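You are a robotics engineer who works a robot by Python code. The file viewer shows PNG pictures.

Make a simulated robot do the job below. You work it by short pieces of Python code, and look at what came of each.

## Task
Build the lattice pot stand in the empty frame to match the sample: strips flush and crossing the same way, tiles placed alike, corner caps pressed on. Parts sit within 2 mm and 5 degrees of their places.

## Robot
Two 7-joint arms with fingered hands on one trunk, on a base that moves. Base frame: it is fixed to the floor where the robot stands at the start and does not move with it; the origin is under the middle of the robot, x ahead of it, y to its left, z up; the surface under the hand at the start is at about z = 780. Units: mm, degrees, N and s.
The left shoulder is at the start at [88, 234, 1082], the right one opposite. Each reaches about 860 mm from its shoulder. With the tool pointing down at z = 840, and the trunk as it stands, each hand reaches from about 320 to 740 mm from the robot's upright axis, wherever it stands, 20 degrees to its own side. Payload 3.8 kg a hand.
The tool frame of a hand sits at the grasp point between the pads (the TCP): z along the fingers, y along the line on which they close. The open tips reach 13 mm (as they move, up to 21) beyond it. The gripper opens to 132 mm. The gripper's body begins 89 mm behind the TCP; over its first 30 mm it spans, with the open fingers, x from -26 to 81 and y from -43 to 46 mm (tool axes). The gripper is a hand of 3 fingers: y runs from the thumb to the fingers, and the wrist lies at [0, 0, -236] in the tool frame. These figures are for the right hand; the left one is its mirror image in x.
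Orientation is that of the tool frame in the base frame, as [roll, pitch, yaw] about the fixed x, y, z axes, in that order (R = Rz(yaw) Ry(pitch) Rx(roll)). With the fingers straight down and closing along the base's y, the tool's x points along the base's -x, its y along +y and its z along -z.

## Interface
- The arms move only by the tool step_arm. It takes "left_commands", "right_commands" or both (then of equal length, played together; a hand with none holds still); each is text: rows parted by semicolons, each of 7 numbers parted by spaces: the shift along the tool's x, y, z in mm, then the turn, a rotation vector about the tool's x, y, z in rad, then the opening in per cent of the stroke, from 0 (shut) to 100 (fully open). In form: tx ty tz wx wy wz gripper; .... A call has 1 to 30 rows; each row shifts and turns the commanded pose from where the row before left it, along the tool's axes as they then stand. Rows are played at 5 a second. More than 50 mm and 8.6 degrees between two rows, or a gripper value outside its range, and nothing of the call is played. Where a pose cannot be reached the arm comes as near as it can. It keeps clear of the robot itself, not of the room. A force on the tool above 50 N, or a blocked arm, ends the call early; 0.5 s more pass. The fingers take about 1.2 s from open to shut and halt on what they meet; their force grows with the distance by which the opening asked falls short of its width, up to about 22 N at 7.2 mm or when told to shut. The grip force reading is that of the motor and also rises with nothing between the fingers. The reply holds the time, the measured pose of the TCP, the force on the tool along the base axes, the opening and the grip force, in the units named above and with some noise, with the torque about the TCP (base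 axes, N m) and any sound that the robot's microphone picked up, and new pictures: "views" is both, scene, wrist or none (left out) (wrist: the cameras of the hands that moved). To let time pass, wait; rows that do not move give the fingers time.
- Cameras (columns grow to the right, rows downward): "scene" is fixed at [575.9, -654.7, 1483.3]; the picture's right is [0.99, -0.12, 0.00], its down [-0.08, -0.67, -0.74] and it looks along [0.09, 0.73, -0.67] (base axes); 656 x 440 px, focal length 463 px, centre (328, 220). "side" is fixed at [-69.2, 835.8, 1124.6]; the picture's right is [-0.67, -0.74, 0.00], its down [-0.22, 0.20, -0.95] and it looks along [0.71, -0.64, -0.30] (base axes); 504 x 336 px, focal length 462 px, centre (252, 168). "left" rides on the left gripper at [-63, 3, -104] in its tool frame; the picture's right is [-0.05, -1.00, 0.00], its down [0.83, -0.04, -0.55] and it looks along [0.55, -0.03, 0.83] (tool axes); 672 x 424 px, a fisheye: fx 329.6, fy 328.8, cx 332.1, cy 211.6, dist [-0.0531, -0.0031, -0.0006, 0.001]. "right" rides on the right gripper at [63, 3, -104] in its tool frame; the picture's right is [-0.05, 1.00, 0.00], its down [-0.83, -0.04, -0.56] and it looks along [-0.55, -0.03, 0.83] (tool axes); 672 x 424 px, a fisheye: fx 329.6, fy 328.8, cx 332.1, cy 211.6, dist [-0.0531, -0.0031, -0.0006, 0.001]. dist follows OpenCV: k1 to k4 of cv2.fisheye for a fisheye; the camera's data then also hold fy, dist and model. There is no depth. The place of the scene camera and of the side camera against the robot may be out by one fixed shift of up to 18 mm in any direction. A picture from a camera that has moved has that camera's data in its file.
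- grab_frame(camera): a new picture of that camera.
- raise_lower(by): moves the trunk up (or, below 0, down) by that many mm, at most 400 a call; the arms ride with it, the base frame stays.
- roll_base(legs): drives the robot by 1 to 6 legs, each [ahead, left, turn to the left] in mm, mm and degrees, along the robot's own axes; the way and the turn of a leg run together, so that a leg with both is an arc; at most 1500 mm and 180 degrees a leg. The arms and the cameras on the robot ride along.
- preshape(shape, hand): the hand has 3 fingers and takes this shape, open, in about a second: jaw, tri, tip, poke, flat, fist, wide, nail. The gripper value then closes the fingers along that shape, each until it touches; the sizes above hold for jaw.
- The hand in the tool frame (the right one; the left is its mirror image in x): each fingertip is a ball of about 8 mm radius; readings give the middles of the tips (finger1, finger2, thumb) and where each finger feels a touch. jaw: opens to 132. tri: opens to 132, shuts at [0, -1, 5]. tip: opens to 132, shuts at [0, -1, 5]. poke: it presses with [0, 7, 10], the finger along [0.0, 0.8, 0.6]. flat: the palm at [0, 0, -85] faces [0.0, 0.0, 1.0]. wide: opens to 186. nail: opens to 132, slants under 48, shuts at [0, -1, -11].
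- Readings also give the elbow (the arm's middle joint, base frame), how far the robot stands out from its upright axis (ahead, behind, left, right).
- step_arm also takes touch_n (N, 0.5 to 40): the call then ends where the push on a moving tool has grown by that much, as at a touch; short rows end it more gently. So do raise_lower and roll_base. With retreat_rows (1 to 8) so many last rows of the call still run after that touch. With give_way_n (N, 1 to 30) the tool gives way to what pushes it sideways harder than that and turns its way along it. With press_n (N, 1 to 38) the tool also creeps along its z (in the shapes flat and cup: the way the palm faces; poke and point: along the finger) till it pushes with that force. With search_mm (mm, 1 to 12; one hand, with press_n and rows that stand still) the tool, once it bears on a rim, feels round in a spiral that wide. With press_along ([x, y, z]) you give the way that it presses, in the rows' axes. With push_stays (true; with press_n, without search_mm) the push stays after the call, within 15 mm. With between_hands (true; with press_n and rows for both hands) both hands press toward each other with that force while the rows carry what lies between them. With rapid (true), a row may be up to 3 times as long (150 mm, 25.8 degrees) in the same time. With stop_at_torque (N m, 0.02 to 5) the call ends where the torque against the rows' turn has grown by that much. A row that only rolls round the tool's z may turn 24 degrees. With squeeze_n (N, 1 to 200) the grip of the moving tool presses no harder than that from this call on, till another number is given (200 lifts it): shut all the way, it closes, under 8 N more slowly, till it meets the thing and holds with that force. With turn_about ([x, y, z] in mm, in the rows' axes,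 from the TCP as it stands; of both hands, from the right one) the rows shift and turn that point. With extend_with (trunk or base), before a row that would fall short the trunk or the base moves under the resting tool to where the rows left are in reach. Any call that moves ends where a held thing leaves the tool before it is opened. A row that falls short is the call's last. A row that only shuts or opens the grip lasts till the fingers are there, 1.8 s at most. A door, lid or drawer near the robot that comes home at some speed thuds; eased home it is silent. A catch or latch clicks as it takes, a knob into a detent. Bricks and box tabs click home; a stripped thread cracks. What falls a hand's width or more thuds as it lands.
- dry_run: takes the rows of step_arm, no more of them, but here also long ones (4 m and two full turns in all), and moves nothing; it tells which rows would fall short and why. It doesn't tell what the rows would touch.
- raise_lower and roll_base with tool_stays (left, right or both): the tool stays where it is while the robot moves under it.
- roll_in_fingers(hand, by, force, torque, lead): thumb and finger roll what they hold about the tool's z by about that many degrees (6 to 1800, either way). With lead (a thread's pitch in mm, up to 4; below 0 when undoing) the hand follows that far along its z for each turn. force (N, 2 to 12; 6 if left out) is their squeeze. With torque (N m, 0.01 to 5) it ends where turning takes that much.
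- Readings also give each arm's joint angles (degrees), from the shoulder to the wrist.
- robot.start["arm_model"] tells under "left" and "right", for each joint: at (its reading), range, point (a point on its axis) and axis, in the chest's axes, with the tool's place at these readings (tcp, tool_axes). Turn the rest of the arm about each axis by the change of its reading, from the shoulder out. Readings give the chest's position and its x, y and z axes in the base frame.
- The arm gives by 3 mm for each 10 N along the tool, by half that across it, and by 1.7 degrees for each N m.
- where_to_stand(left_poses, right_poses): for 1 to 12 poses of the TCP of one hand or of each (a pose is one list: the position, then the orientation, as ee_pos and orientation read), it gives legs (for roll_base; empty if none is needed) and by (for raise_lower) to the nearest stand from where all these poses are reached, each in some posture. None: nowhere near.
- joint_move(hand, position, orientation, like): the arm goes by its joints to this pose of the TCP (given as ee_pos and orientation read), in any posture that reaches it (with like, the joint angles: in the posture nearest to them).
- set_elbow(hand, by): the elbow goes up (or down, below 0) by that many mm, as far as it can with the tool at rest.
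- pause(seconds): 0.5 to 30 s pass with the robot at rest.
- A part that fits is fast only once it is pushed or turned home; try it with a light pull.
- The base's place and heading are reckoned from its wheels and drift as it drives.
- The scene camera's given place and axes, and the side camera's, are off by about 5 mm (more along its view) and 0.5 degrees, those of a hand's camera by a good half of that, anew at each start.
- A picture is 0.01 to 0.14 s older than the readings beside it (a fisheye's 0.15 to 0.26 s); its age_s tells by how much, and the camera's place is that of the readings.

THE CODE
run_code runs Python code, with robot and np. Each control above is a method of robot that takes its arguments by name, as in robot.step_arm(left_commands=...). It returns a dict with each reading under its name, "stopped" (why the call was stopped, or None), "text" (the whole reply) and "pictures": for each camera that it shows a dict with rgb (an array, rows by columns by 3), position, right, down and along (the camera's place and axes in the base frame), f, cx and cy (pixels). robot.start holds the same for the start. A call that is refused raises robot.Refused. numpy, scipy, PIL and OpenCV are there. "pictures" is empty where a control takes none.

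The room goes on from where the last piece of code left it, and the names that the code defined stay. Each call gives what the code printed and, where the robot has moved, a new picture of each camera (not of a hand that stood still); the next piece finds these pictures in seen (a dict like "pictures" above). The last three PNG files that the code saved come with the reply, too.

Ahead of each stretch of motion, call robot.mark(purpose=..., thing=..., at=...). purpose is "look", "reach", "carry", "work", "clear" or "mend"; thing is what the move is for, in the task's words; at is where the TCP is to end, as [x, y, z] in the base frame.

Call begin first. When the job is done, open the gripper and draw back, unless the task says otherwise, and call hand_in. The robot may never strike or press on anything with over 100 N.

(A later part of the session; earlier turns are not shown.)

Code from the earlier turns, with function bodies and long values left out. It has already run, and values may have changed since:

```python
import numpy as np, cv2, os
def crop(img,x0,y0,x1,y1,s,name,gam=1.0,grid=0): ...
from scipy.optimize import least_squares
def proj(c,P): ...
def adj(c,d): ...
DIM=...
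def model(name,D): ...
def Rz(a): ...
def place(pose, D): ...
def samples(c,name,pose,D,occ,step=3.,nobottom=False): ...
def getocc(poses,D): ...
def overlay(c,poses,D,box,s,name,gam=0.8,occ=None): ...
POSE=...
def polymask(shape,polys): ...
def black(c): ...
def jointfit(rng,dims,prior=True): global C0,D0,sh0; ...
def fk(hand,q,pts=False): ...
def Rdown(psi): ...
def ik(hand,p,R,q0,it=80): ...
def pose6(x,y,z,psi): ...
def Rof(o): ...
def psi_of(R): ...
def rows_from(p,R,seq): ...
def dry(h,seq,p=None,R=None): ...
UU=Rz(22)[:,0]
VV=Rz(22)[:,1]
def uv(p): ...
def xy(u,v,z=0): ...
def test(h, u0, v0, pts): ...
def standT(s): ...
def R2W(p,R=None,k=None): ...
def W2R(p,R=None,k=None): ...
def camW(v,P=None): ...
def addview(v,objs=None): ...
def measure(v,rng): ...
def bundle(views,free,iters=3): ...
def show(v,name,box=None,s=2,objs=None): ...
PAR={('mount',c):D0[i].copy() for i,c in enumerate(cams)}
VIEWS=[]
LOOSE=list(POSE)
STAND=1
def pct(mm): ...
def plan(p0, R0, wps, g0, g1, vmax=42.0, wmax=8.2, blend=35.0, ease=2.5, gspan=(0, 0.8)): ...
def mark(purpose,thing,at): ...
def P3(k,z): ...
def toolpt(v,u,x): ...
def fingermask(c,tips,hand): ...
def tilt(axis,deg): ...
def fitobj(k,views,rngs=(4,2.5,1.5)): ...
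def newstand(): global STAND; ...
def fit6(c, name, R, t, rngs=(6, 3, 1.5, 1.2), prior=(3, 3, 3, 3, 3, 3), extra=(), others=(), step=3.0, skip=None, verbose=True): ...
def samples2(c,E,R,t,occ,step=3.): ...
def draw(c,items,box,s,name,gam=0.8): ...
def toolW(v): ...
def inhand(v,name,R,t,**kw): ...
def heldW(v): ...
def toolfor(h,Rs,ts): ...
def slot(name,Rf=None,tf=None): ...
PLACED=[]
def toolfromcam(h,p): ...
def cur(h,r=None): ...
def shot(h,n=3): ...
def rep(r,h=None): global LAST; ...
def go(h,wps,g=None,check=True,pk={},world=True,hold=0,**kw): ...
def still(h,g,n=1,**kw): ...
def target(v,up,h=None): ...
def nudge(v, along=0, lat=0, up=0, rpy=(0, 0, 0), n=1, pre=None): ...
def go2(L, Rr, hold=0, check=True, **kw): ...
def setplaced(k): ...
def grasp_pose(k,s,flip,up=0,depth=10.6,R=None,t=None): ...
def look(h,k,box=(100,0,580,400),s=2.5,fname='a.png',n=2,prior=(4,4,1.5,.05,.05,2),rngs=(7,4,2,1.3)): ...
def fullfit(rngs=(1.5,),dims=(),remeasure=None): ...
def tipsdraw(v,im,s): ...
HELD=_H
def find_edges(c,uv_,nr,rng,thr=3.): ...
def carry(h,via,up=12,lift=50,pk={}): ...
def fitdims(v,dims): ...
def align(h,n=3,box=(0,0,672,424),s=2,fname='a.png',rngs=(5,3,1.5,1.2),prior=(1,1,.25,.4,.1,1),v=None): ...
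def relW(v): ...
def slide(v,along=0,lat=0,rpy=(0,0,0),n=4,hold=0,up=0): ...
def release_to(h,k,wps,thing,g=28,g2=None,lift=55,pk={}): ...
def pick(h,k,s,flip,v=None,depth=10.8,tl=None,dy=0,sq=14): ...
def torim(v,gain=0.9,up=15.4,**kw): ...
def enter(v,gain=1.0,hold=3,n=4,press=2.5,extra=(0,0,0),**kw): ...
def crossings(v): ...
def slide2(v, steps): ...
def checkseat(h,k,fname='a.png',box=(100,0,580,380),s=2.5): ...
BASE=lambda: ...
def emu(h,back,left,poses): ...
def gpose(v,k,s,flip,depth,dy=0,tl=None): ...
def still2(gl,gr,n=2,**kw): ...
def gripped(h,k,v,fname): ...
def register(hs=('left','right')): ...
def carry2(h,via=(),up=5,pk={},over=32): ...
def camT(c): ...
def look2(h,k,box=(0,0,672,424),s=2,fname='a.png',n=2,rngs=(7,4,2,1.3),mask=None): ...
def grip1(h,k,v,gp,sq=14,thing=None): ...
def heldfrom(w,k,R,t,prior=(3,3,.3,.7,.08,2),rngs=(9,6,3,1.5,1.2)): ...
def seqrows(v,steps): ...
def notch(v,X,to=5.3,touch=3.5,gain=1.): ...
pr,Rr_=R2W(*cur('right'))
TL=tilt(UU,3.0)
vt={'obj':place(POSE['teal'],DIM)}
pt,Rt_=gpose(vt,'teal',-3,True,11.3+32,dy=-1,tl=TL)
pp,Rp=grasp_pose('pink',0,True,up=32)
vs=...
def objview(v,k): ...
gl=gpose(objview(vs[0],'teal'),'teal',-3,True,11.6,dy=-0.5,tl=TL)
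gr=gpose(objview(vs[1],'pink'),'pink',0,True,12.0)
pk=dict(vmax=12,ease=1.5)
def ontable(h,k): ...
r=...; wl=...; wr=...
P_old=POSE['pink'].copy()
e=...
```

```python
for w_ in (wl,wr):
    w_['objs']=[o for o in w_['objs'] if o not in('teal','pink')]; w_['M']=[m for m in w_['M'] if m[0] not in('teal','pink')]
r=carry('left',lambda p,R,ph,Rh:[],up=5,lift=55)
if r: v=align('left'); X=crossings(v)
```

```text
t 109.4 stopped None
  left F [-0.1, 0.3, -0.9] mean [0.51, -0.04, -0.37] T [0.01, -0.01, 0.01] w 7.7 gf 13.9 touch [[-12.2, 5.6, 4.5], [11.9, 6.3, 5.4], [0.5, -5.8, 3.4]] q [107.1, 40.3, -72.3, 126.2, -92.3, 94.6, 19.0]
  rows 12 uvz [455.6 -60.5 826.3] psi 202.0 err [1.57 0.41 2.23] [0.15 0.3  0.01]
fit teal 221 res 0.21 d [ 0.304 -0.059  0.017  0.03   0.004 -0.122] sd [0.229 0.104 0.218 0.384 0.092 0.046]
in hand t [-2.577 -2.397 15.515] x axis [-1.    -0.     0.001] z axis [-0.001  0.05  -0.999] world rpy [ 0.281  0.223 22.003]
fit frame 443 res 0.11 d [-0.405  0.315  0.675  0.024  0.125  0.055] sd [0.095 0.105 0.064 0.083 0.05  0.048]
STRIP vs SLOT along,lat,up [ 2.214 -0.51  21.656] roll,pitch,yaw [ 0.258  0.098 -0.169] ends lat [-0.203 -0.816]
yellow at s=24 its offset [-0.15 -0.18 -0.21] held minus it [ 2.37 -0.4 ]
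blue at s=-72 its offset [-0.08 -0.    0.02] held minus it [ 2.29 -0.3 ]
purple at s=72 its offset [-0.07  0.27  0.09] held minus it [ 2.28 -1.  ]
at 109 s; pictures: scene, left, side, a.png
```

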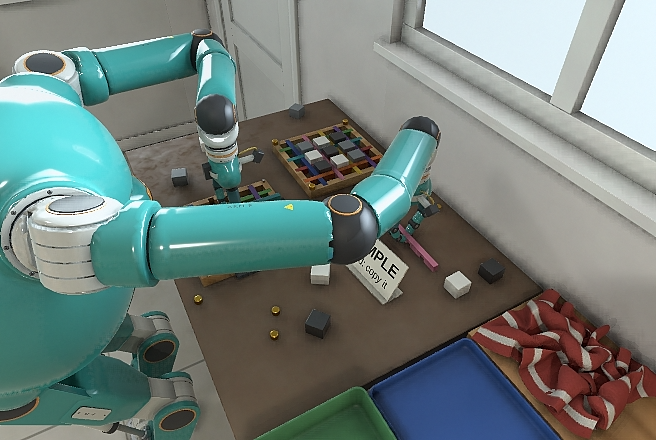

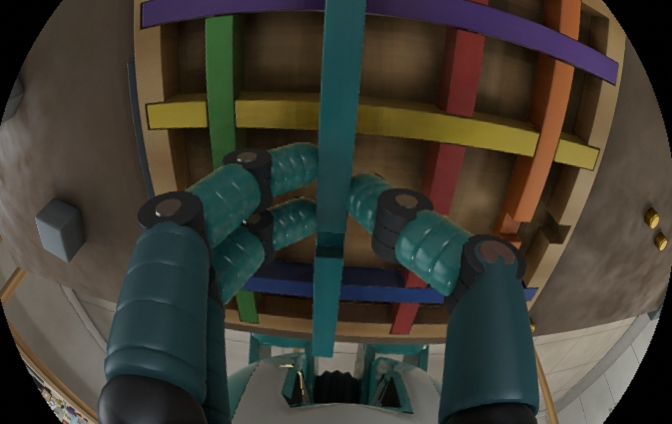

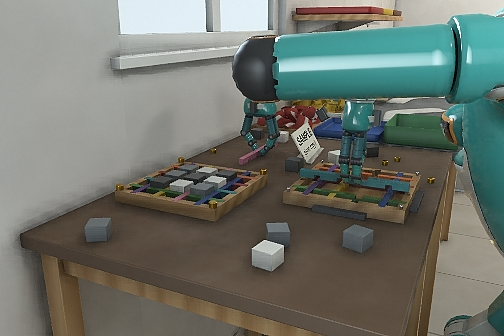

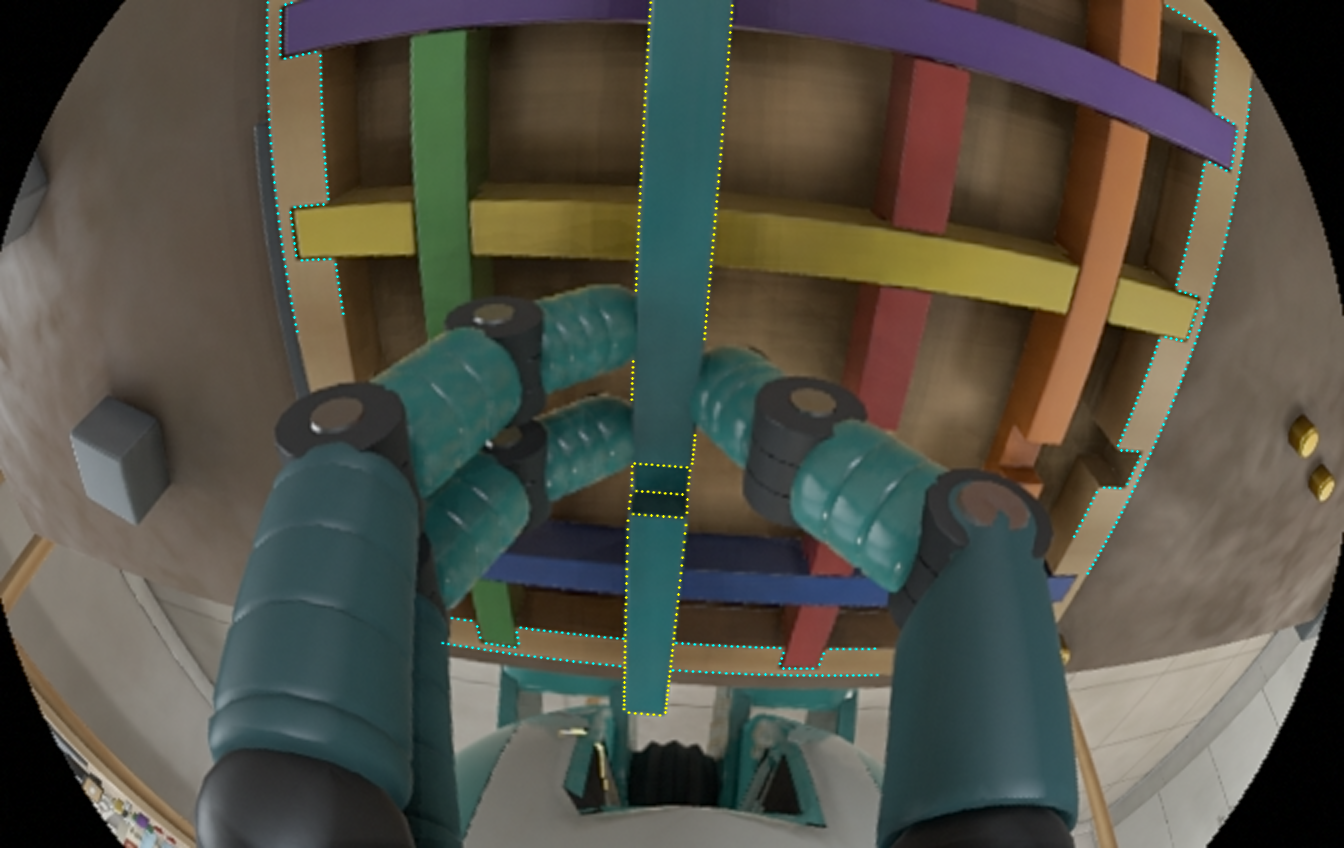

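```python
def enter(v,gain=0.65,hold=3,n=3,press=2.5,extra=(0,0,0),**kw):
    h=v['cam']; d,e=v['d'],v['e']
    r=robot.step_arm(**{h+'_commands':slide(v,-gain*d[0]+extra[0],-gain*d[1]+extra[1],(0,0,-gain*e[2]+extra[2]),n=n,hold=hold)},press_n=press); rep(r,h)
    return align(h,prior=(.5,1,.3,.5,2,1),rngs=(8,5,3,1.5,1.2),**kw)
v=torim(v,gain=0.95,fname=None)
if abs(v['d'][0])<1.0 and abs(v['d'][1])<1.0:
    v=enter(v,box=(200,0,460,380),s=3); X=crossings(v)
```

```text
t 110.7 stopped None
  left F [0.7, 0.3, -0.1] mean [0.32, 0.25, -0.25] T [0.05, -0.01, 0.0] w 7.7 gf 13.8 touch [[-11.8, 5.7, 5.2], [11.4, 6.2, 5.2], [-0.1, -6.3, 3.6]] q [107.5, 40.5, -73.6, 126.8, -92.9, 93.5, 19.6]
fit teal 216 res 0.23 d [-0.035  0.006  0.057  0.04   0.033 -0.017] sd [0.23  0.104 0.221 0.383 0.093 0.047]
in hand t [-2.543 -2.388 15.458] x axis [-1.    -0.001  0.001] z axis [-0.001  0.049 -0.999] world rpy [ 0.322  0.214 22.048]
fit frame 430 res 0.12 d [-0.818  0.727  0.407  0.056  0.069  0.137] sd [0.101 0.108 0.063 0.082 0.05  0.051]
STRIP vs SLOT along,lat,up [-0.839  0.29  14.717] roll,pitch,yaw [ 0.266  0.145 -0.205] ends lat [ 0.662 -0.082]
t 112.2 stopped None
  left F [0.1, -0.6, 0.2] mean [-0.21, -0.24, -0.72] T [0.01, 0.02, -0.02] w 7.7 gf 14.0 touch [[-11.9, 5.4, 4.7], [12.0, 5.8, 4.9], [0.5, -5.5, 4.0]] q [107.0, 40.4, -74.1, 126.5, -93.6, 93.2, 19.3]
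fit teal 219 res 0.21 d [ 0.091  0.013 -0.022  0.045 -0.01   0.008] sd [0.229 0.123 0.245 0.467 0.226 0.046]
in hand t [-2.633 -2.376 15.481] x axis [-1.    -0.001  0.001] z axis [-0.001  0.048 -0.999] world rpy [ 0.34   0.164 21.896]
fit frame 397 res 0.09 d [-0.803  0.832 -0.716  0.008  0.031 -0.037] sd [0.118 0.114 0.063 0.082 0.052 0.058]
STRIP vs SLOT along,lat,up [ 0.581  0.072 10.797] roll,pitch,yaw [ 0.331  0.133 -0.183] ends lat [ 0.404 -0.26 ]
yellow at s=24 its offset [-0.16 -0.07 -0.28] held minus it [0.74 0.06]
blue at s=-72 its offset [ 0.01  0.   -0.01] held minus it [0.57 0.3 ]
purple at s=72 its offset [0.13 0.2  0.12] held minus it [ 0.45 -0.36]
at 112 s; pictures: scene, left, side, a.png
```

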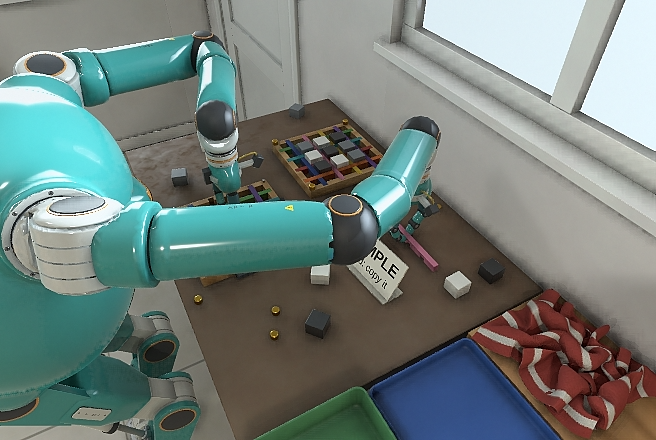

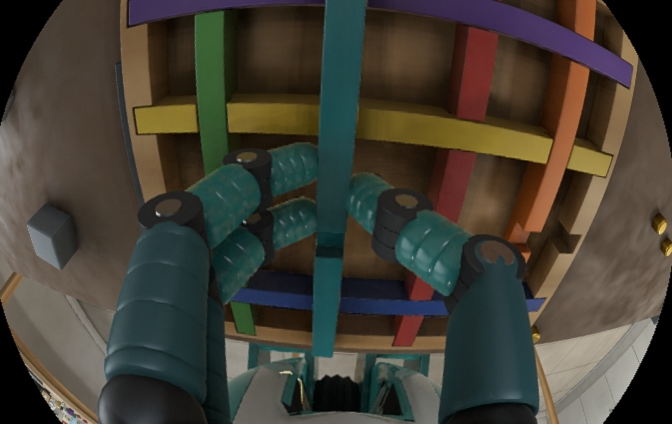

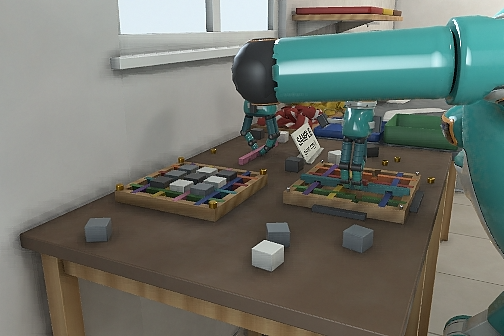

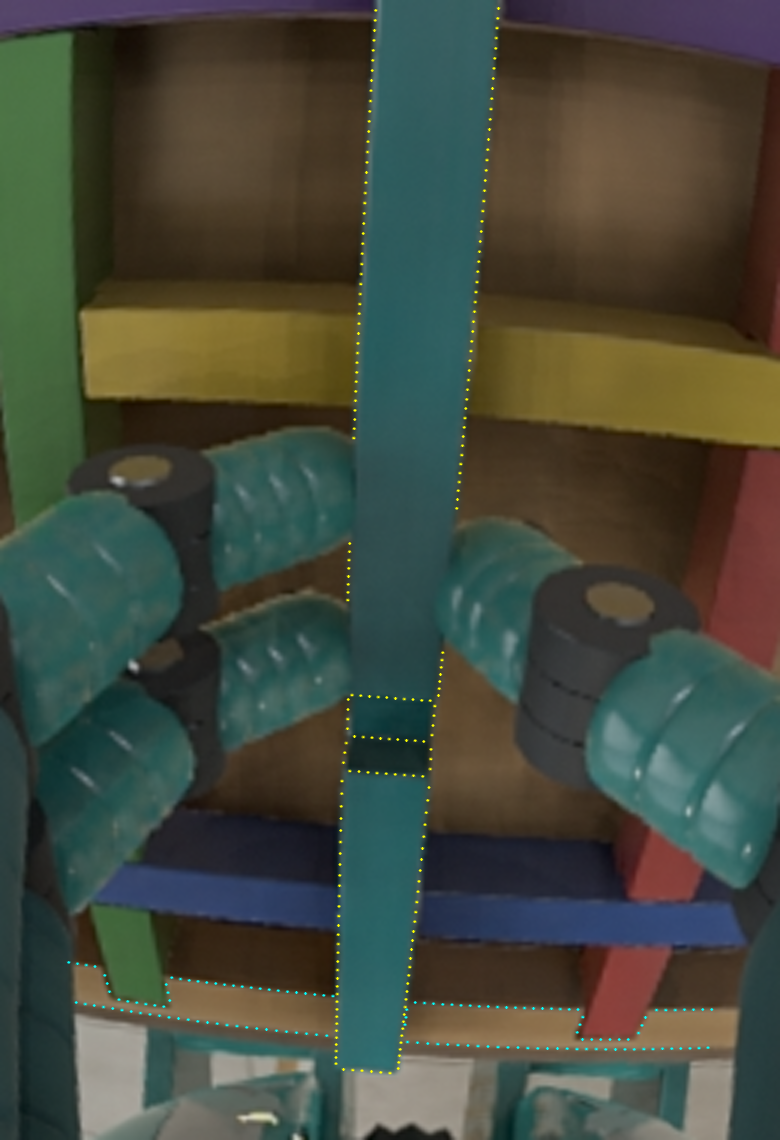

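```python
v,X=notch(v,X,to=3.0,gain=0.6)
if v['d'][2]+abs(np.radians(v['e'][1]))*72<6.5:
    mark('clear','teal strip',R2W(cur('left')[0])+[0,0,50])
    r=still('left',pct(17),2); checkseat('left','teal')
    s2=shot('side',3); crop(s2['f32'],280,150,430,225,8,'b.png',0.9)
```

```text
t 113.8 stopped None
  left F [-0.2, -0.2, 0.0] mean None T [0.0, 0.01, -0.01] w 7.6 gf 13.7 touch [[-12.0, 5.7, 6.0], [11.8, 6.3, 4.9], [1.0, -7.0, 4.2]] q [106.2, 40.1, -74.8, 126.5, -94.8, 92.8, 19.4]
fit teal 221 res 0.24 d [ 0.113 -0.052  0.078  0.018  0.64   0.027] sd [0.258 0.123 0.293 0.468 0.237 0.047]
in hand t [-2.746 -2.424 15.401] x axis [-1.    -0.001  0.012] z axis [-0.012  0.048 -0.999] world rpy [ 0.356  0.86  21.942]
fit frame 392 res 0.10 d [-0.455  1.18  -1.069 -0.     0.092 -0.031] sd [0.103 0.122 0.061 0.08  0.049 0.055]
STRIP vs SLOT along,lat,up [-0.256  0.061  2.89 ] roll,pitch,yaw [ 0.357  0.768 -0.144] ends lat [ 0.322 -0.2  ]
yellow at s=24 its offset [-0.22 -0.25 -0.28] held minus it [-0.04  0.25]
blue at s=-72 its offset [-0.01 -0.1   0.01] held minus it [-0.24  0.34]
purple at s=72 its offset [0.07 0.38 0.07] held minus it [-0.34 -0.5 ]
t 115.1 stopped None
  left F [0.4, 0.3, -0.4] mean [0.25, 0.02, -0.28] T [0.02, -0.03, 0.0] w 15.2 gf 0.1 touch None q [106.3, 40.1, -74.8, 126.5, -94.8, 92.8, 19.4]
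fit frame 413 res 0.11 d [-0.465  1.253 -0.602  0.004  0.081 -0.023] sd [0.106 0.122 0.06  0.079 0.048 0.057]
fit teal 224 res 0.24 d [-0.114 -0.097 -0.108  0.001  0.332 -0.16 ] sd [0.351 0.086 0.428 0.295 0.253 0.048]
at 115 s; pictures: scene, left, side, a.png, b.png
```

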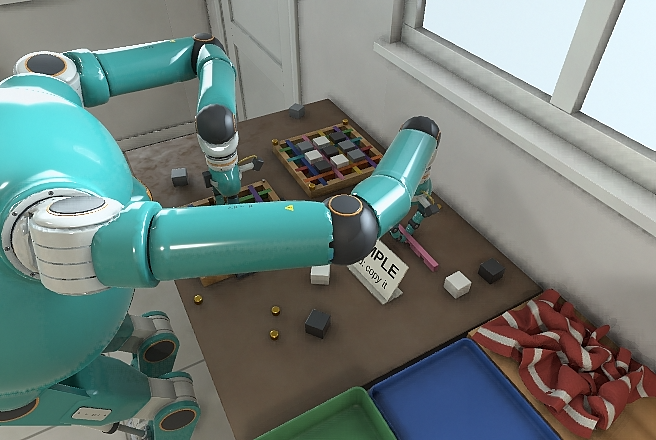

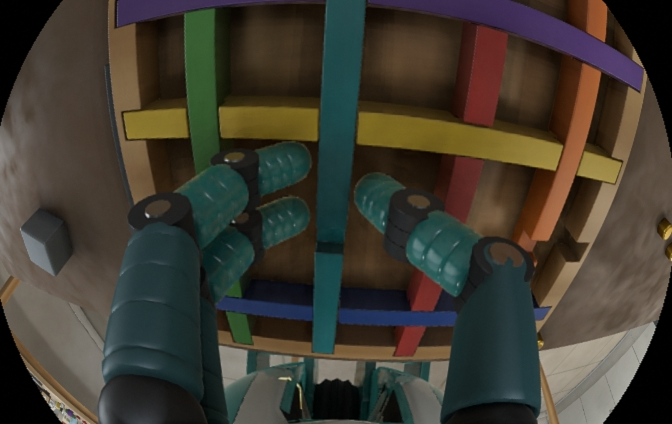

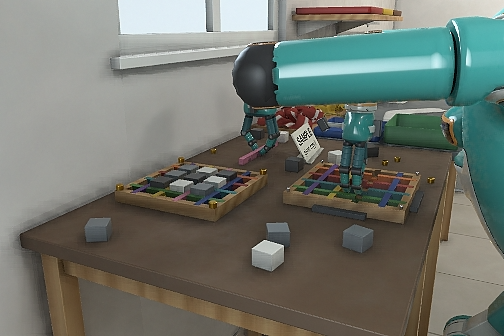

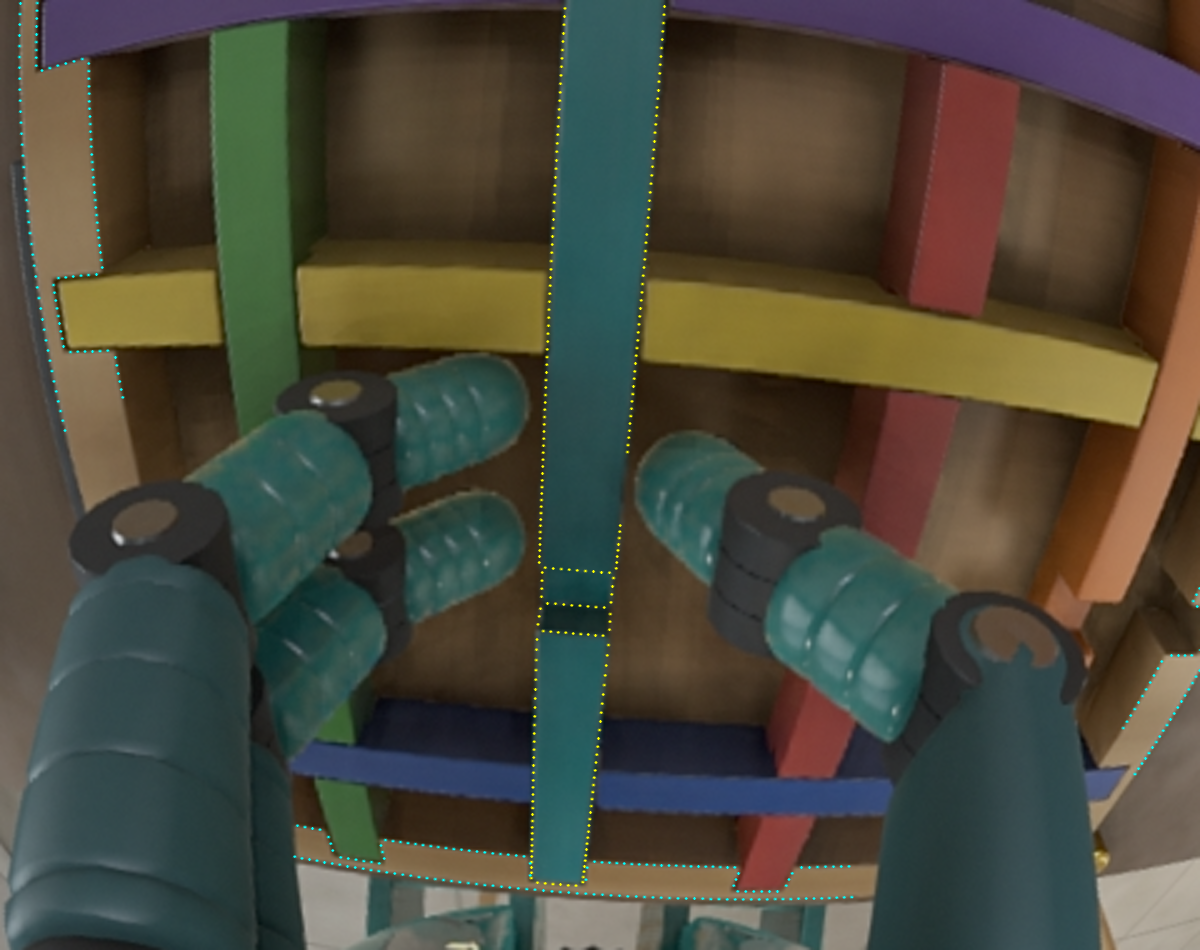

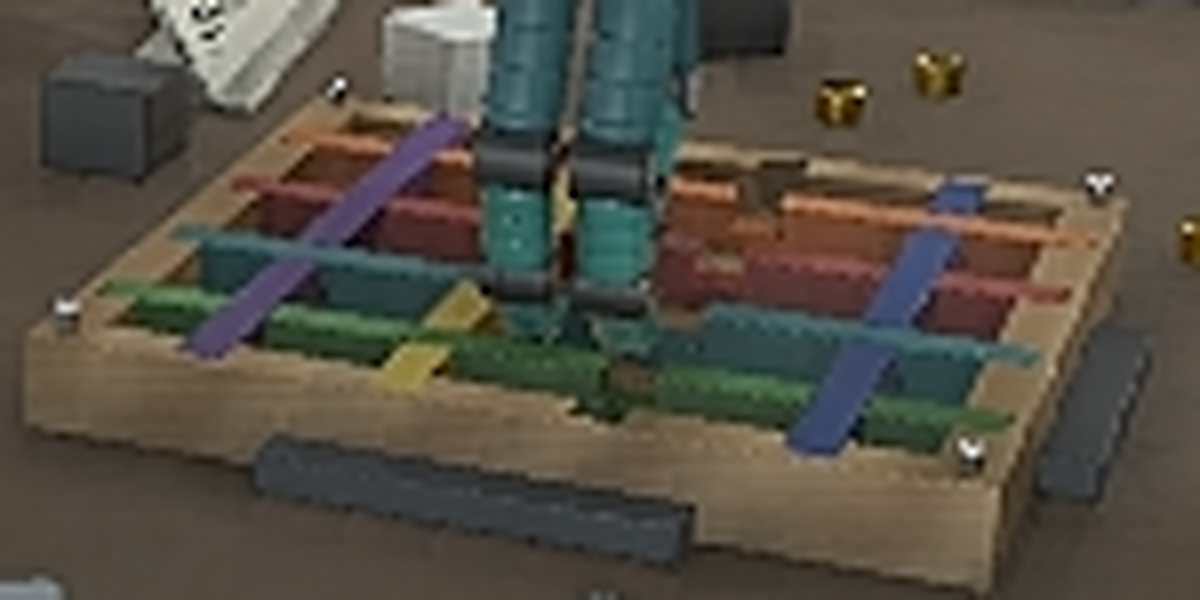

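```python
setplaced('teal'); del HELD['left']
def tilepose(k,psi,up=0,gd=5.,R=None,t=None,lean=0,dy=0):
    if R is None: R,t=place(POSE[k],DIM)
    y=psi_of(R); y+=90*np.round((psi-y)/90); Rg=Rdown(y)
    if lean: Rg=tilt(Rg[:,1],lean)@Rg
    return t+np.array([0,0,DIM['th']-gd+up])-Rg[:,2]*4.6+Rg[:,1]*dy,Rg
pl,Rl=R2W(*cur('left')); pr,Rr_=R2W(*cur('right'))
pg,Rg=tilepose('g3',232,up=32)
Rs_,ts_=slot('pink'); ph,Rh=toolfor('right',Rs_,ts_+[0,0,DIM['H']+5]); print(psi_of(Rh))
mark('carry','pink strip',ph-[0,0,20])
r=go2(dict(wps=[(pl+[0,0,60],Rl),(pg+[0,0,35],Rg),(pg,Rg)],g=pct(56),pk=dict(gspan=(.25,.8))),
      dict(wps=[(pr+[0,0,108],Rr_),(xy(600,-185,903),Rh),(ph+[0,0,32],Rh),(ph,Rh)]),hold=2)
if r: v=align('right',prior=(.3,1,.15,.4,.1,1)); X=crossings(v)
```

```text
291.6659661359815
t 118.6 stopped None
  left F [-0.5, 0.3, -0.3] mean [0.45, -0.18, -0.09] T [0.05, -0.02, 0.02] w 55.0 gf 0.0 touch None q [103.7, 60.6, -68.1, 47.3, -90.5, 90.6, -49.5]
  right F [-1.0, -0.3, 0.2] mean [0.09, 0.04, 0.11] T [0.01, -0.01, -0.02] w 8.4 gf 14.0 touch [[10.8, 6.3, 4.5], [-12.2, 6.2, 4.6], [0.4, -6.1, 4.0]] q [111.5, 38.0, -75.8, 128.4, 88.0, -88.9, -65.2]
  rows {'left': 15, 'right': 14}
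fit pink 107 res 0.15 d [ 0.    -0.205 -0.004 -0.087 -0.002  0.232] sd [0.3   0.092 0.149 0.34  0.1   0.062]
in hand t [ 0.749  0.86  15.956] x axis [-1.     0.012 -0.001] z axis [ 0.001  0.001 -1.   ] world rpy [  0.031   0.18  112.692]
fit frame 417 res 0.14 d [0.011 0.727 0.842 0.015 0.005 0.151] sd [0.104 0.1   0.073 0.052 0.088 0.052]
STRIP vs SLOT along,lat,up [-2.278  0.471 18.223] roll,pitch,yaw [0.026 0.195 0.425] ends lat [-0.3    1.243]
red at s=-24 its offset [-0.37 -0.23 -0.01] held minus it [-1.91  0.52]
green at s=72 its offset [-0.27 -0.11 -0.03] held minus it [-2.01  1.12]
orange at s=-72 its offset [-0.24 -0.07 -0.14] held minus it [-2.04  0.01]
teal at s=24 its offset [-0.11 -0.2   0.01] held minus it [-2.16  0.85]
at 119 s; pictures: scene, right, left, side, a.png
```

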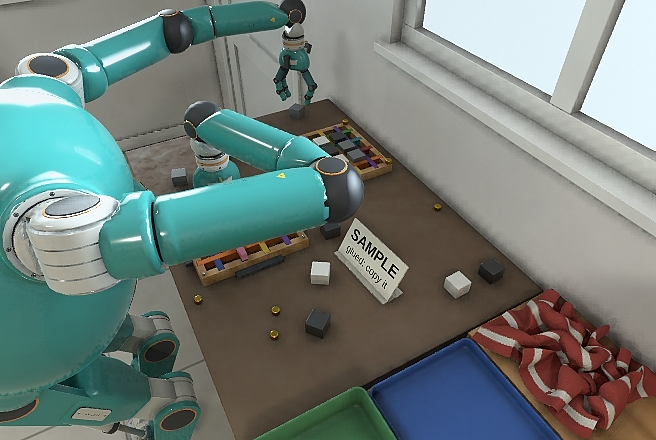

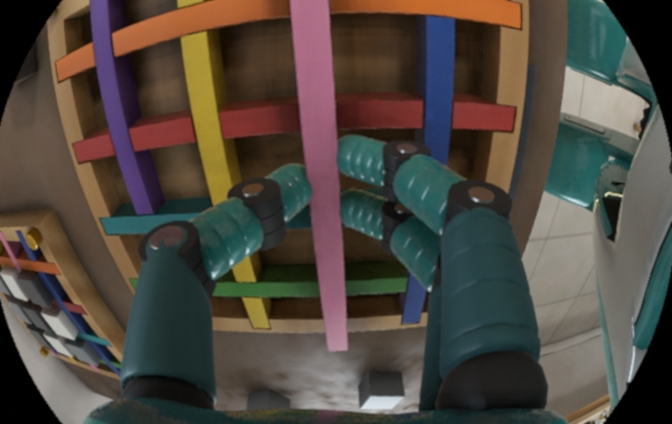

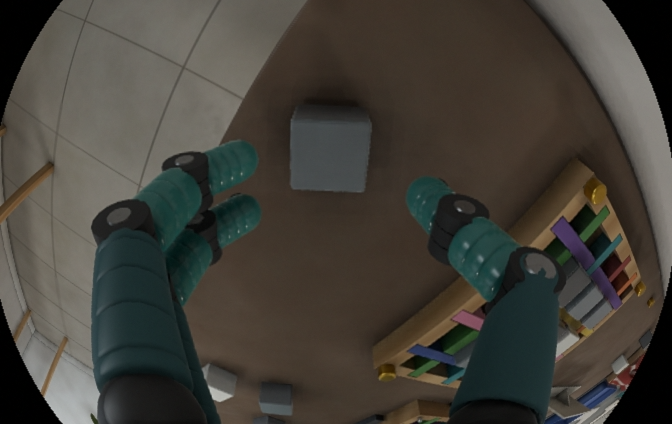

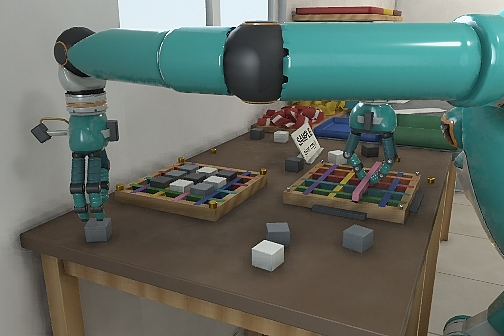

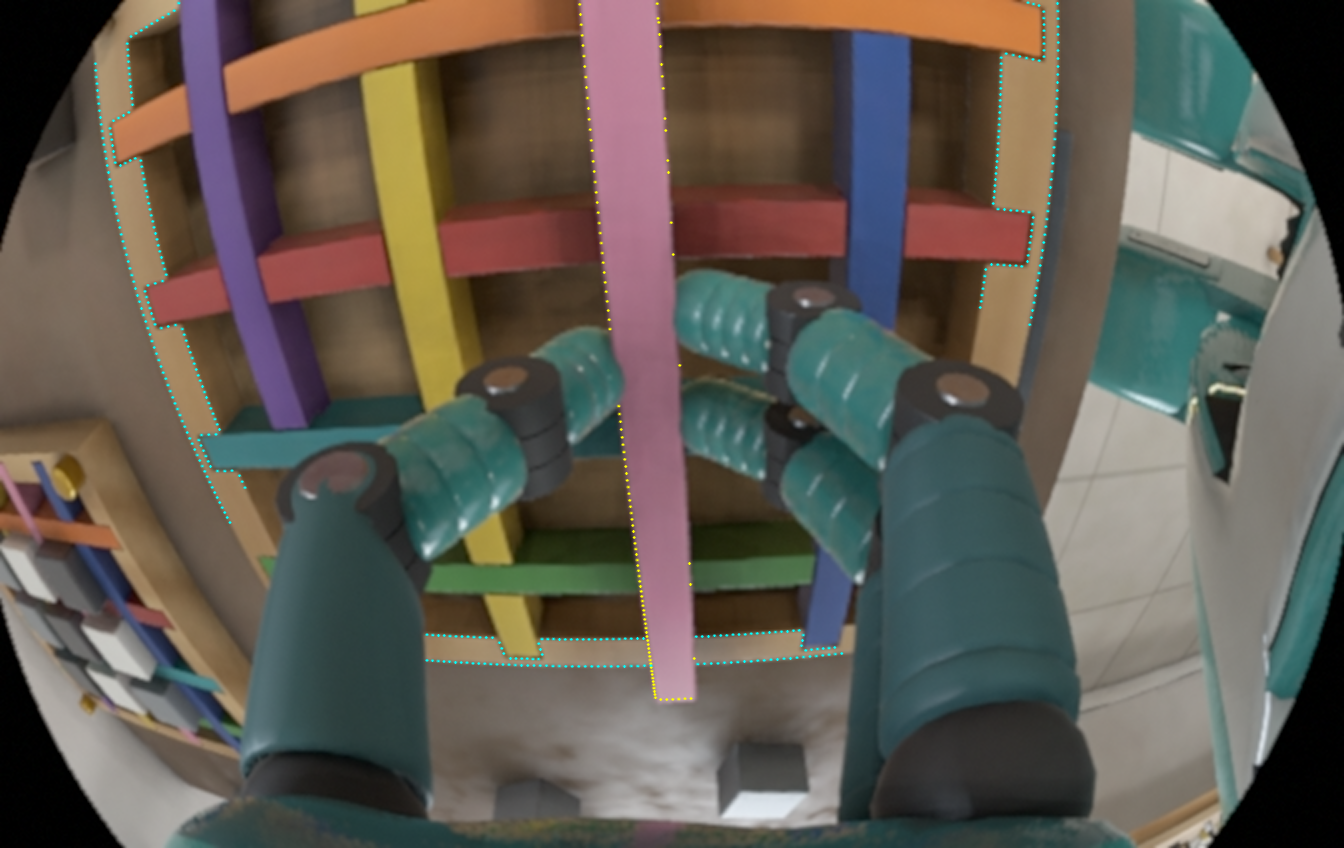

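```python
def endedge(v,rng=4):
    c=camW(v); Rs,ts=heldW(v); X=np.array([[DIM['L']/2,y,DIM['H']] for y in np.linspace(-4,4,7)])@Rs.T+ts
    u=proj(c,X); nr=proj(c,X+Rs[:,0]*0.1)-u; k=0.1/np.linalg.norm(nr,axis=1).mean(); nr/=np.linalg.norm(nr,axis=1,keepdims=True)
    m,ok,b=find_edges(c,u,nr,rng); off=((m-u)*nr).sum(1); print('end px',off.round(2),ok,'mm/px %.2f'%k,'row',m[3]); return np.median(off)*k
u=dict(wr); del u['id']; H_now=HELD['right']
endedge(v); endedge(u)
Rs,ts,Rf,tf=v['fit']; draw(camW(v),[('pink',Rs,ts),('frame',Rf,tf)],(300,310,370,365),16,'a.png')
s2=shot('side',4); Rs,ts=relW(v)
draw(camW(s2),[('pink',Rs,ts),('frame',*place(POSE['frame'],DIM))],(330,150,420,215),14,'b.png');
s1=shot('scene',4)
draw(camW(s1),[('pink',Rs,ts),('frame',*place(POSE['frame'],DIM))],(195,230,315,290),10,'c.png');
```

```text
end px [1.53 1.76 1.55 1.35 1.47 1.46 1.48] [ True  True  True  True  True  True  True] mm/px 1.17 row [337.523 350.407]
end px [1.95 1.86 1.68 1.46 1.5  1.49 1.46] [ True  True  True  True  True  True  True] mm/px 1.17 row [337.534 350.524]
at 119 s; pictures: a.png, b.png, c.png
```

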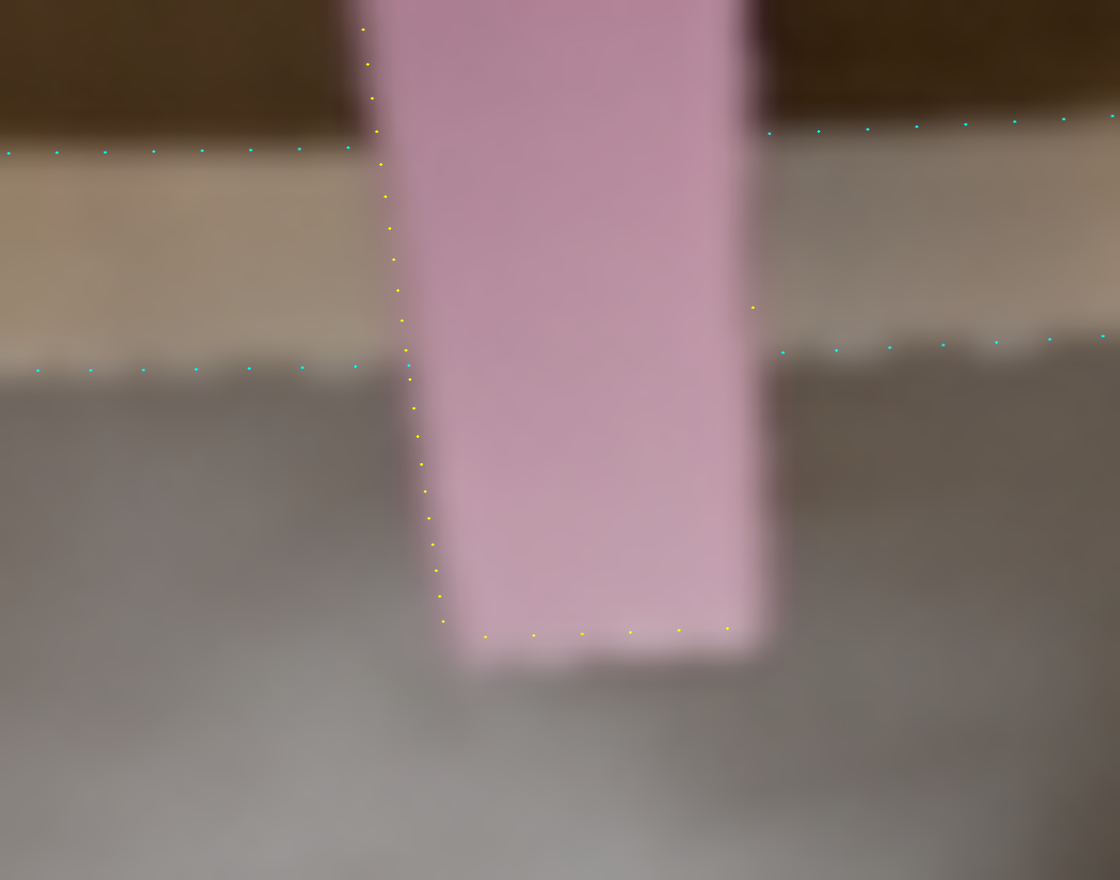

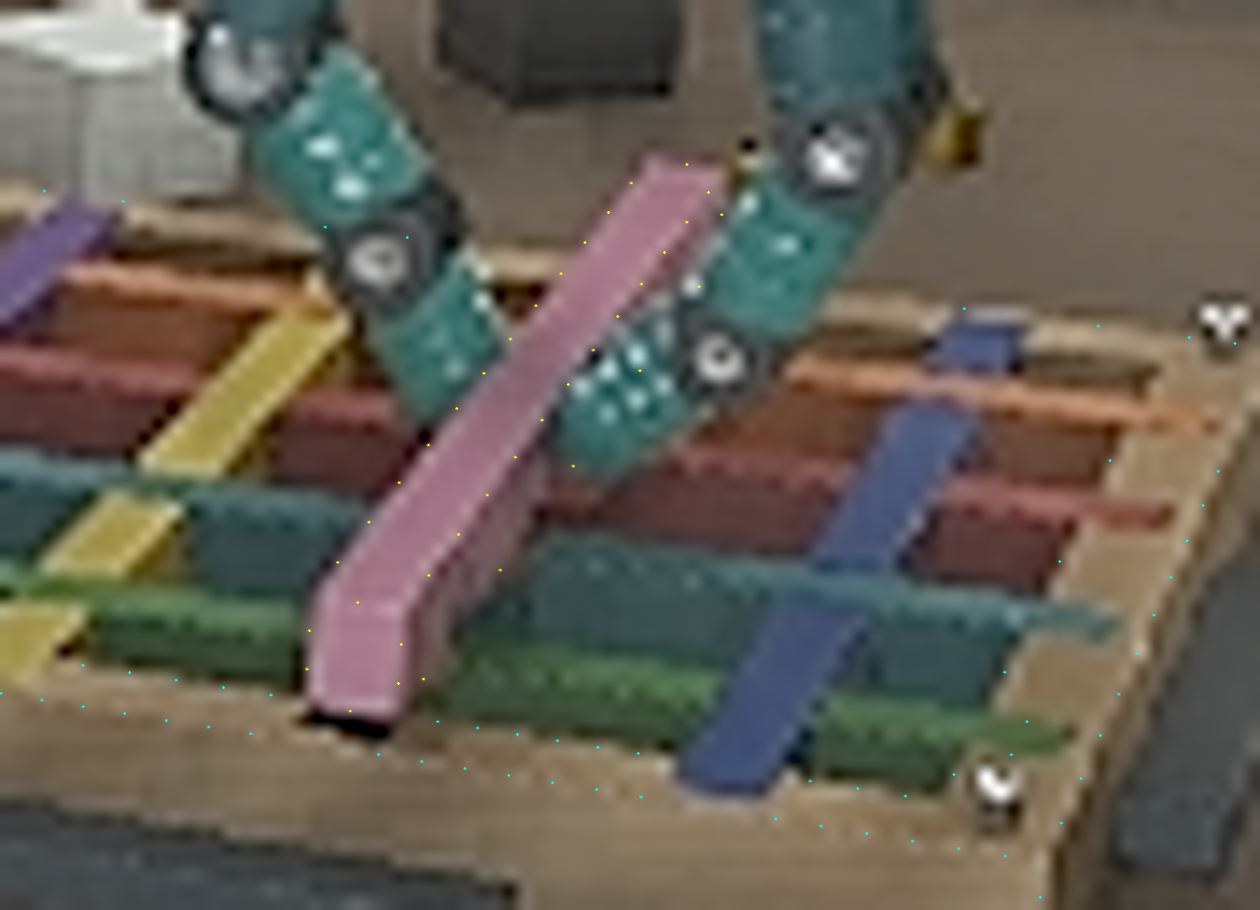

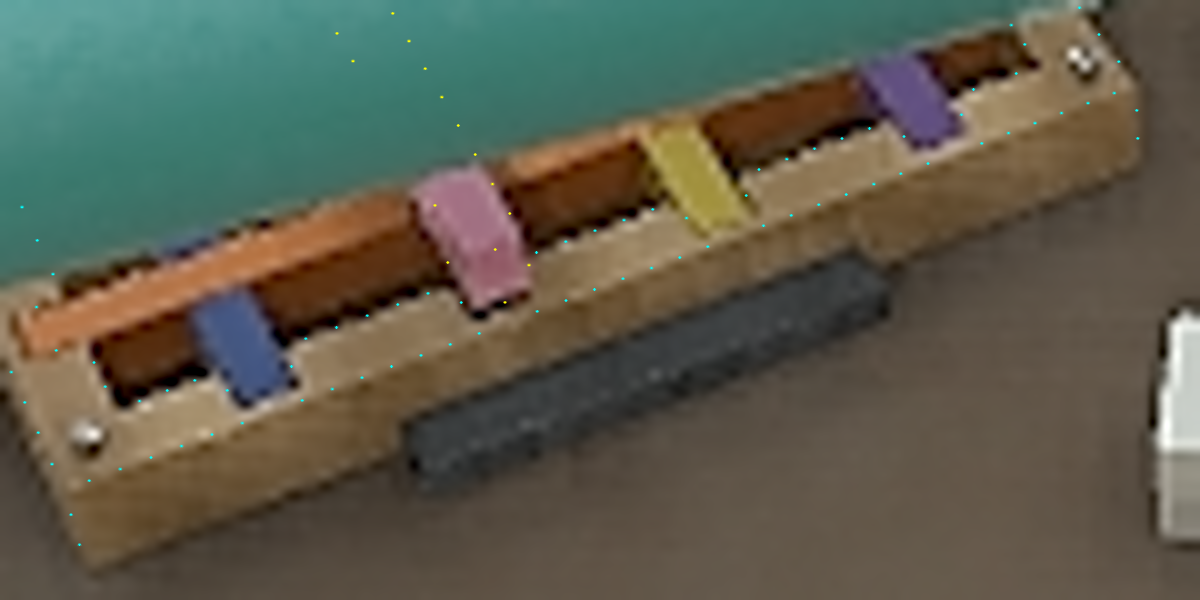

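```python
def localcam(s,keys,extra=()):
    # turn a fixed camera slightly so that the frame and the seated strips fit
    c=camW(s); items=[(k,*(slot(k) if k!='frame' else place(POSE['frame'],DIM))) for k in keys]; occ=[(R,t,model(k,DIM)[1]) for k,R,t in items]+list(extra)
    d=np.zeros(3)
    for rng in(1.5,1.0,1.0):
        cc=adj(c,np.r_[0,0,0,d]); Xs=[];Ms=[];Ns=[]
        for k,R,t in items:
            E=model(k,DIM)[0]; idx,fr,u,nr=samples(cc,k,(t[0],t[1],psi_of(R),t[2]-DIM['z0']),DIM,occ,1.5)
            if len(u)==0: continue
            m,ok,b=find_edges(cc,u,nr,rng,6); Xs.append(((E[idx,:3]+(E[idx,3:]-E[idx,:3])*fr[:,None])@R.T+t)[ok]); Ms.append(m[ok]); Ns.append(nr[ok])
        Xs,Ms,Ns=map(np.vstack,(Xs,Ms,Ns))
        s_=least_squares(lambda d:np.r_[((proj(adj(c,np.r_[0,0,0,d]),Xs)-Ms)*Ns).sum(1),d[2]*5],d,loss='cauchy',f_scale=.3); d=s_.x
    print('local',d,len(Xs),np.median(np.abs(s_.fun))); return adj(c,np.r_[0,0,0,d])
Rs,ts=relW(v); E,B=model('pink',DIM); me=[(Rs,ts,B)]
s1=shot('scene',8); s2=shot('side',8)
s1['mask']=polymask((440,656),[[(0,0),(400,0),(400,222),(310,229),(190,258),(0,290)]])
s2['mask']=polymask((336,504),[[(340,100),(400,100),(392,172),(374,186),(369,178),(380,163),(372,160),(360,181),(345,172)]])
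c1=localcam(s1,['frame']+PLACED,me); c2=localcam(s2,['frame']+PLACED,me)
oth=[(*place(POSE['frame'],DIM),model('frame',DIM)[1])]+[(*slot(k),model(k,DIM)[1]) for k in PLACED]
rows=[]
for nm,c in(('scene',c1),('side',c2)):
    idx,fr,u,nr=samples(c,'pink',(ts[0],ts[1],psi_of(Rs),ts[2]-DIM['z0']),DIM,me+oth,0.7)
    Xl=E[idx,:3]+(E[idx,3:]-E[idx,:3])*fr[:,None]; u=proj(c,Xl@Rs.T+ts); m,ok,b=find_edges(c,u,nr,1.5,8)
    for i in np.unique(idx[ok]):
        k=(idx==i)&ok; J=[np.mean(((proj(c,Xl[k]@Rs.T+ts+Rs[:,a]*0.1)-u[k])*nr[k]).sum(1))*10 for a in(0,1,2)]
        print(nm,E[i].round(0),k.sum(),'off px %.2f'%np.median(((m-u)*nr).sum(1)[k]),'per mm',np.round(J,2))
```

```text
local [0.032 0.01  0.048] 327 0.1799206189244661
local [-0.01  -0.037 -0.003] 815 0.12755159673165078
scene [-110.    6.   15.  110.    6.   15.] 6 off px -0.51 per mm [-0.   -0.51  0.12]
scene [-110.   -6.   15. -110.    6.   15.] 5 off px 0.86 per mm [0.37 0.   0.35]
scene [ -78.    6.    0. -110.    6.    0.] 13 off px -0.28 per mm [ 0.    0.5  -0.11]
scene [-110.   -6.    0. -110.   -6.   15.] 4 off px -0.10 per mm [-0.13 -0.5  -0.  ]
scene [-110.    6.    0. -110.    6.   15.] 4 off px -0.35 per mm [-0.12 -0.51 -0.  ]
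scene [-110.   -6.    0. -110.    6.    0.] 5 off px -0.56 per mm [0.37 0.   0.35]
side [-110.   -6.   15.  110.   -6.   15.] 29 off px 0.07 per mm [-0.   -0.45  0.27]
side [-110.    6.   15.  110.    6.   15.] 20 off px 0.09 per mm [-0.   -0.47  0.26]
side [110.  -6.  15. 110.  -6.   0.] 7 off px 0.21 per mm [ 0.12 -0.55  0.  ]
side [110.   6.  15. 110.   6.   0.] 7 off px 0.02 per mm [ 0.12 -0.55  0.  ]
side [110.  -6.  15. 110.   6.  15.] 5 off px -0.20 per mm [ 0.19 -0.   -0.52]
side [110.   6.   0.  78.   6.   0.] 5 off px 0.52 per mm [ 0.    0.49 -0.26]
side [110.  -6.   0. 110.   6.   0.] 6 off px 0.27 per mm [ 0.2  -0.   -0.51]
side [78.  6.  0. 78.  6.  8.] 2 off px -0.39 per mm [-0.11  0.54 -0.  ]
side [66.  6.  8. 66.  6.  0.] 2 off px -1.05 per mm [ 0.11 -0.53  0.  ]
side [66.  6.  0. 30.  6.  0.] 6 off px -0.16 per mm [ 0.    0.47 -0.25]
side [30.  6.  0. 30.  6.  8.] 1 off px 0.07 per mm [-0.1   0.51 -0.  ]
side [18.  6.  8. 18.  6.  0.] 1 off px 0.48 per mm [ 0.1  -0.51  0.  ]
side [ 18.   6.   0. -18.   6.   0.] 2 off px -0.41 per mm [ 0.    0.45 -0.24]
at 119 s; pictures: none, as the robot has not moved
```

```python
k_,Ri,ti=HELD['right']; HELD['right']=(k_,Ri,ti+Ri@np.array([1.4,0,0.22]))
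PP=(.05,1,.05,.2,.02,1)
v=align('right',v=v,prior=PP,fname=None); endedge(v)
v['d']=v['d']+[0.2,0.15,0]
v=torim(v,gain=0.8,up=15.6,prior=PP,fname=None); endedge(v); X=crossings(v)
```

```text
fit pink 114 res 0.16 d [ 0.     0.02  -0.    -0.02  -0.     0.002] sd [0.05  0.067 0.05  0.191 0.02  0.062]
in hand t [-0.65   0.897 15.735] x axis [-1.     0.012 -0.001] z axis [ 0.001  0.001 -1.   ] world rpy [  0.011   0.18  112.694]
fit frame 417 res 0.14 d [0.011 0.727 0.842 0.015 0.005 0.151] sd [0.104 0.1   0.073 0.052 0.088 0.052]
STRIP vs SLOT along,lat,up [-0.877  0.502 18.438] roll,pitch,yaw [0.006 0.194 0.427] ends lat [-0.273  1.277]
end px [ 0.08  0.29  0.06 -0.12 -0.03 -0.02  0.01] [ True  True  True  True  True  True  True] mm/px 1.19 row [337.549 350.42 ]
t 119.9 stopped None
  right F [-0.7, -0.1, -0.4] mean [0.4, -0.14, -0.31] T [0.01, -0.03, -0.02] w 8.4 gf 13.8 touch [[10.8, 5.6, 4.6], [-11.5, 6.7, 4.4], [-0.1, -5.9, 3.3]] q [111.3, 37.8, -76.0, 128.0, 87.6, -88.8, -64.9]
fit pink 112 res 0.16 d [ 0.    -0.005  0.    -0.02  -0.    -0.002] sd [0.05  0.068 0.05  0.191 0.02  0.061]
in hand t [-0.651  0.891 15.735] x axis [-1.     0.012 -0.001] z axis [ 0.001  0.001 -1.   ] world rpy [  0.048   0.157 112.098]
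fit frame 416 res 0.13 d [-0.531  0.976  0.114  0.012  0.007  0.077] sd [0.103 0.104 0.073 0.052 0.088 0.053]
STRIP vs SLOT along,lat,up [-0.269 -0.827 16.487] roll,pitch,yaw [ 0.041  0.17  -0.095] ends lat [-0.654 -1.   ]
end px [ 0.2   0.51  0.12 -0.11 -0.05 -0.13 -0.02] [ True  True  True  True  True  True  True] mm/px 1.19 row [337.543 350.431]
red at s=-24 its offset [-0.36 -0.22  0.01] held minus it [ 0.09 -0.57]
green at s=72 its offset [-0.26 -0.05 -0.03] held minus it [-0.01 -0.9 ]
orange at s=-72 its offset [-0.28 -0.06 -0.14] held minus it [ 0.01 -0.65]
teal at s=24 its offset [-0.1  -0.2   0.02] held minus it [-0.17 -0.67]
at 120 s; pictures: scene, side
```

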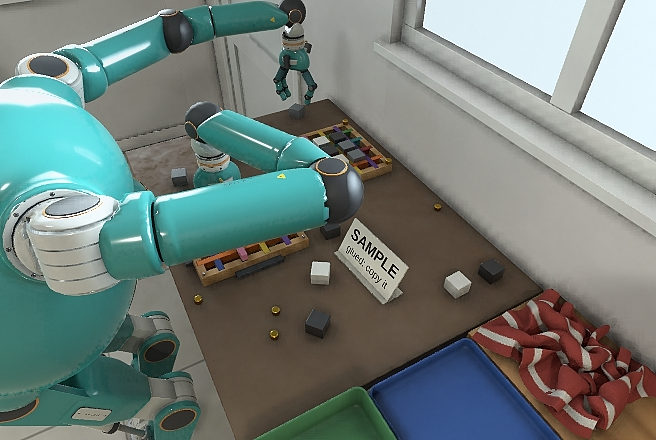

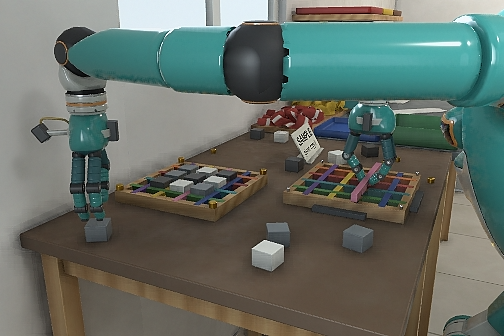

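```python
r=robot.step_arm(right_commands=slide(v,0.08,0.5,(0,0,0.03),n=3,hold=3),press_n=2.5); rep(r,'right')
v=align('right',prior=PP,box=(200,0,460,380),s=3); print(endedge(v,8)); X=crossings(v)
s2=shot('side',3); crop(s2['f32'],330,150,420,215,12,'b.png',0.9)
```

```text
t 121.4 stopped None
  right F [0.4, 0.0, -0.4] mean [-0.05, 0.11, -0.43] T [-0.01, 0.0, -0.02] w 8.4 gf 13.9 touch [[10.9, 5.5, 4.4], [-11.7, 6.3, 5.3], [-0.4, -6.2, 4.0]] q [110.8, 37.6, -76.5, 128.1, 86.8, -88.5, -64.8]
fit pink 113 res 0.19 d [ 0.002 -0.062  0.002 -0.032 -0.001  0.006] sd [0.05  0.068 0.05  0.191 0.02  0.062]
in hand t [-0.653  0.829 15.733] x axis [-1.     0.012 -0.001] z axis [ 0.001  0.002 -1.   ] world rpy [ -0.023   0.107 112.133]
fit frame 380 res 0.12 d [-0.526  1.145 -0.771  0.027 -0.038  0.077] sd [0.111 0.111 0.072 0.054 0.088 0.058]
STRIP vs SLOT along,lat,up [-0.283 -0.319 12.648] roll,pitch,yaw [ 0.015  0.134 -0.06 ] ends lat [-0.21  -0.429]
end px [0.72 0.82 0.74 0.94 1.06 1.05 0.88] [ True  True  True  True  True  True  True] mm/px 1.19 row [337.57  351.494]
1.0480573513216562
red at s=-24 its offset [-0.23 -0.26  0.02] held minus it [-0.06 -0.03]
green at s=72 its offset [-0.32 -0.19 -0.04] held minus it [ 0.03 -0.2 ]
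orange at s=-72 its offset [-0.3  -0.06 -0.13] held minus it [ 0.02 -0.18]
teal at s=24 its offset [-0.05 -0.19  0.02] held minus it [-0.23 -0.15]
at 121 s; pictures: scene, right, side, a.png, b.png
```

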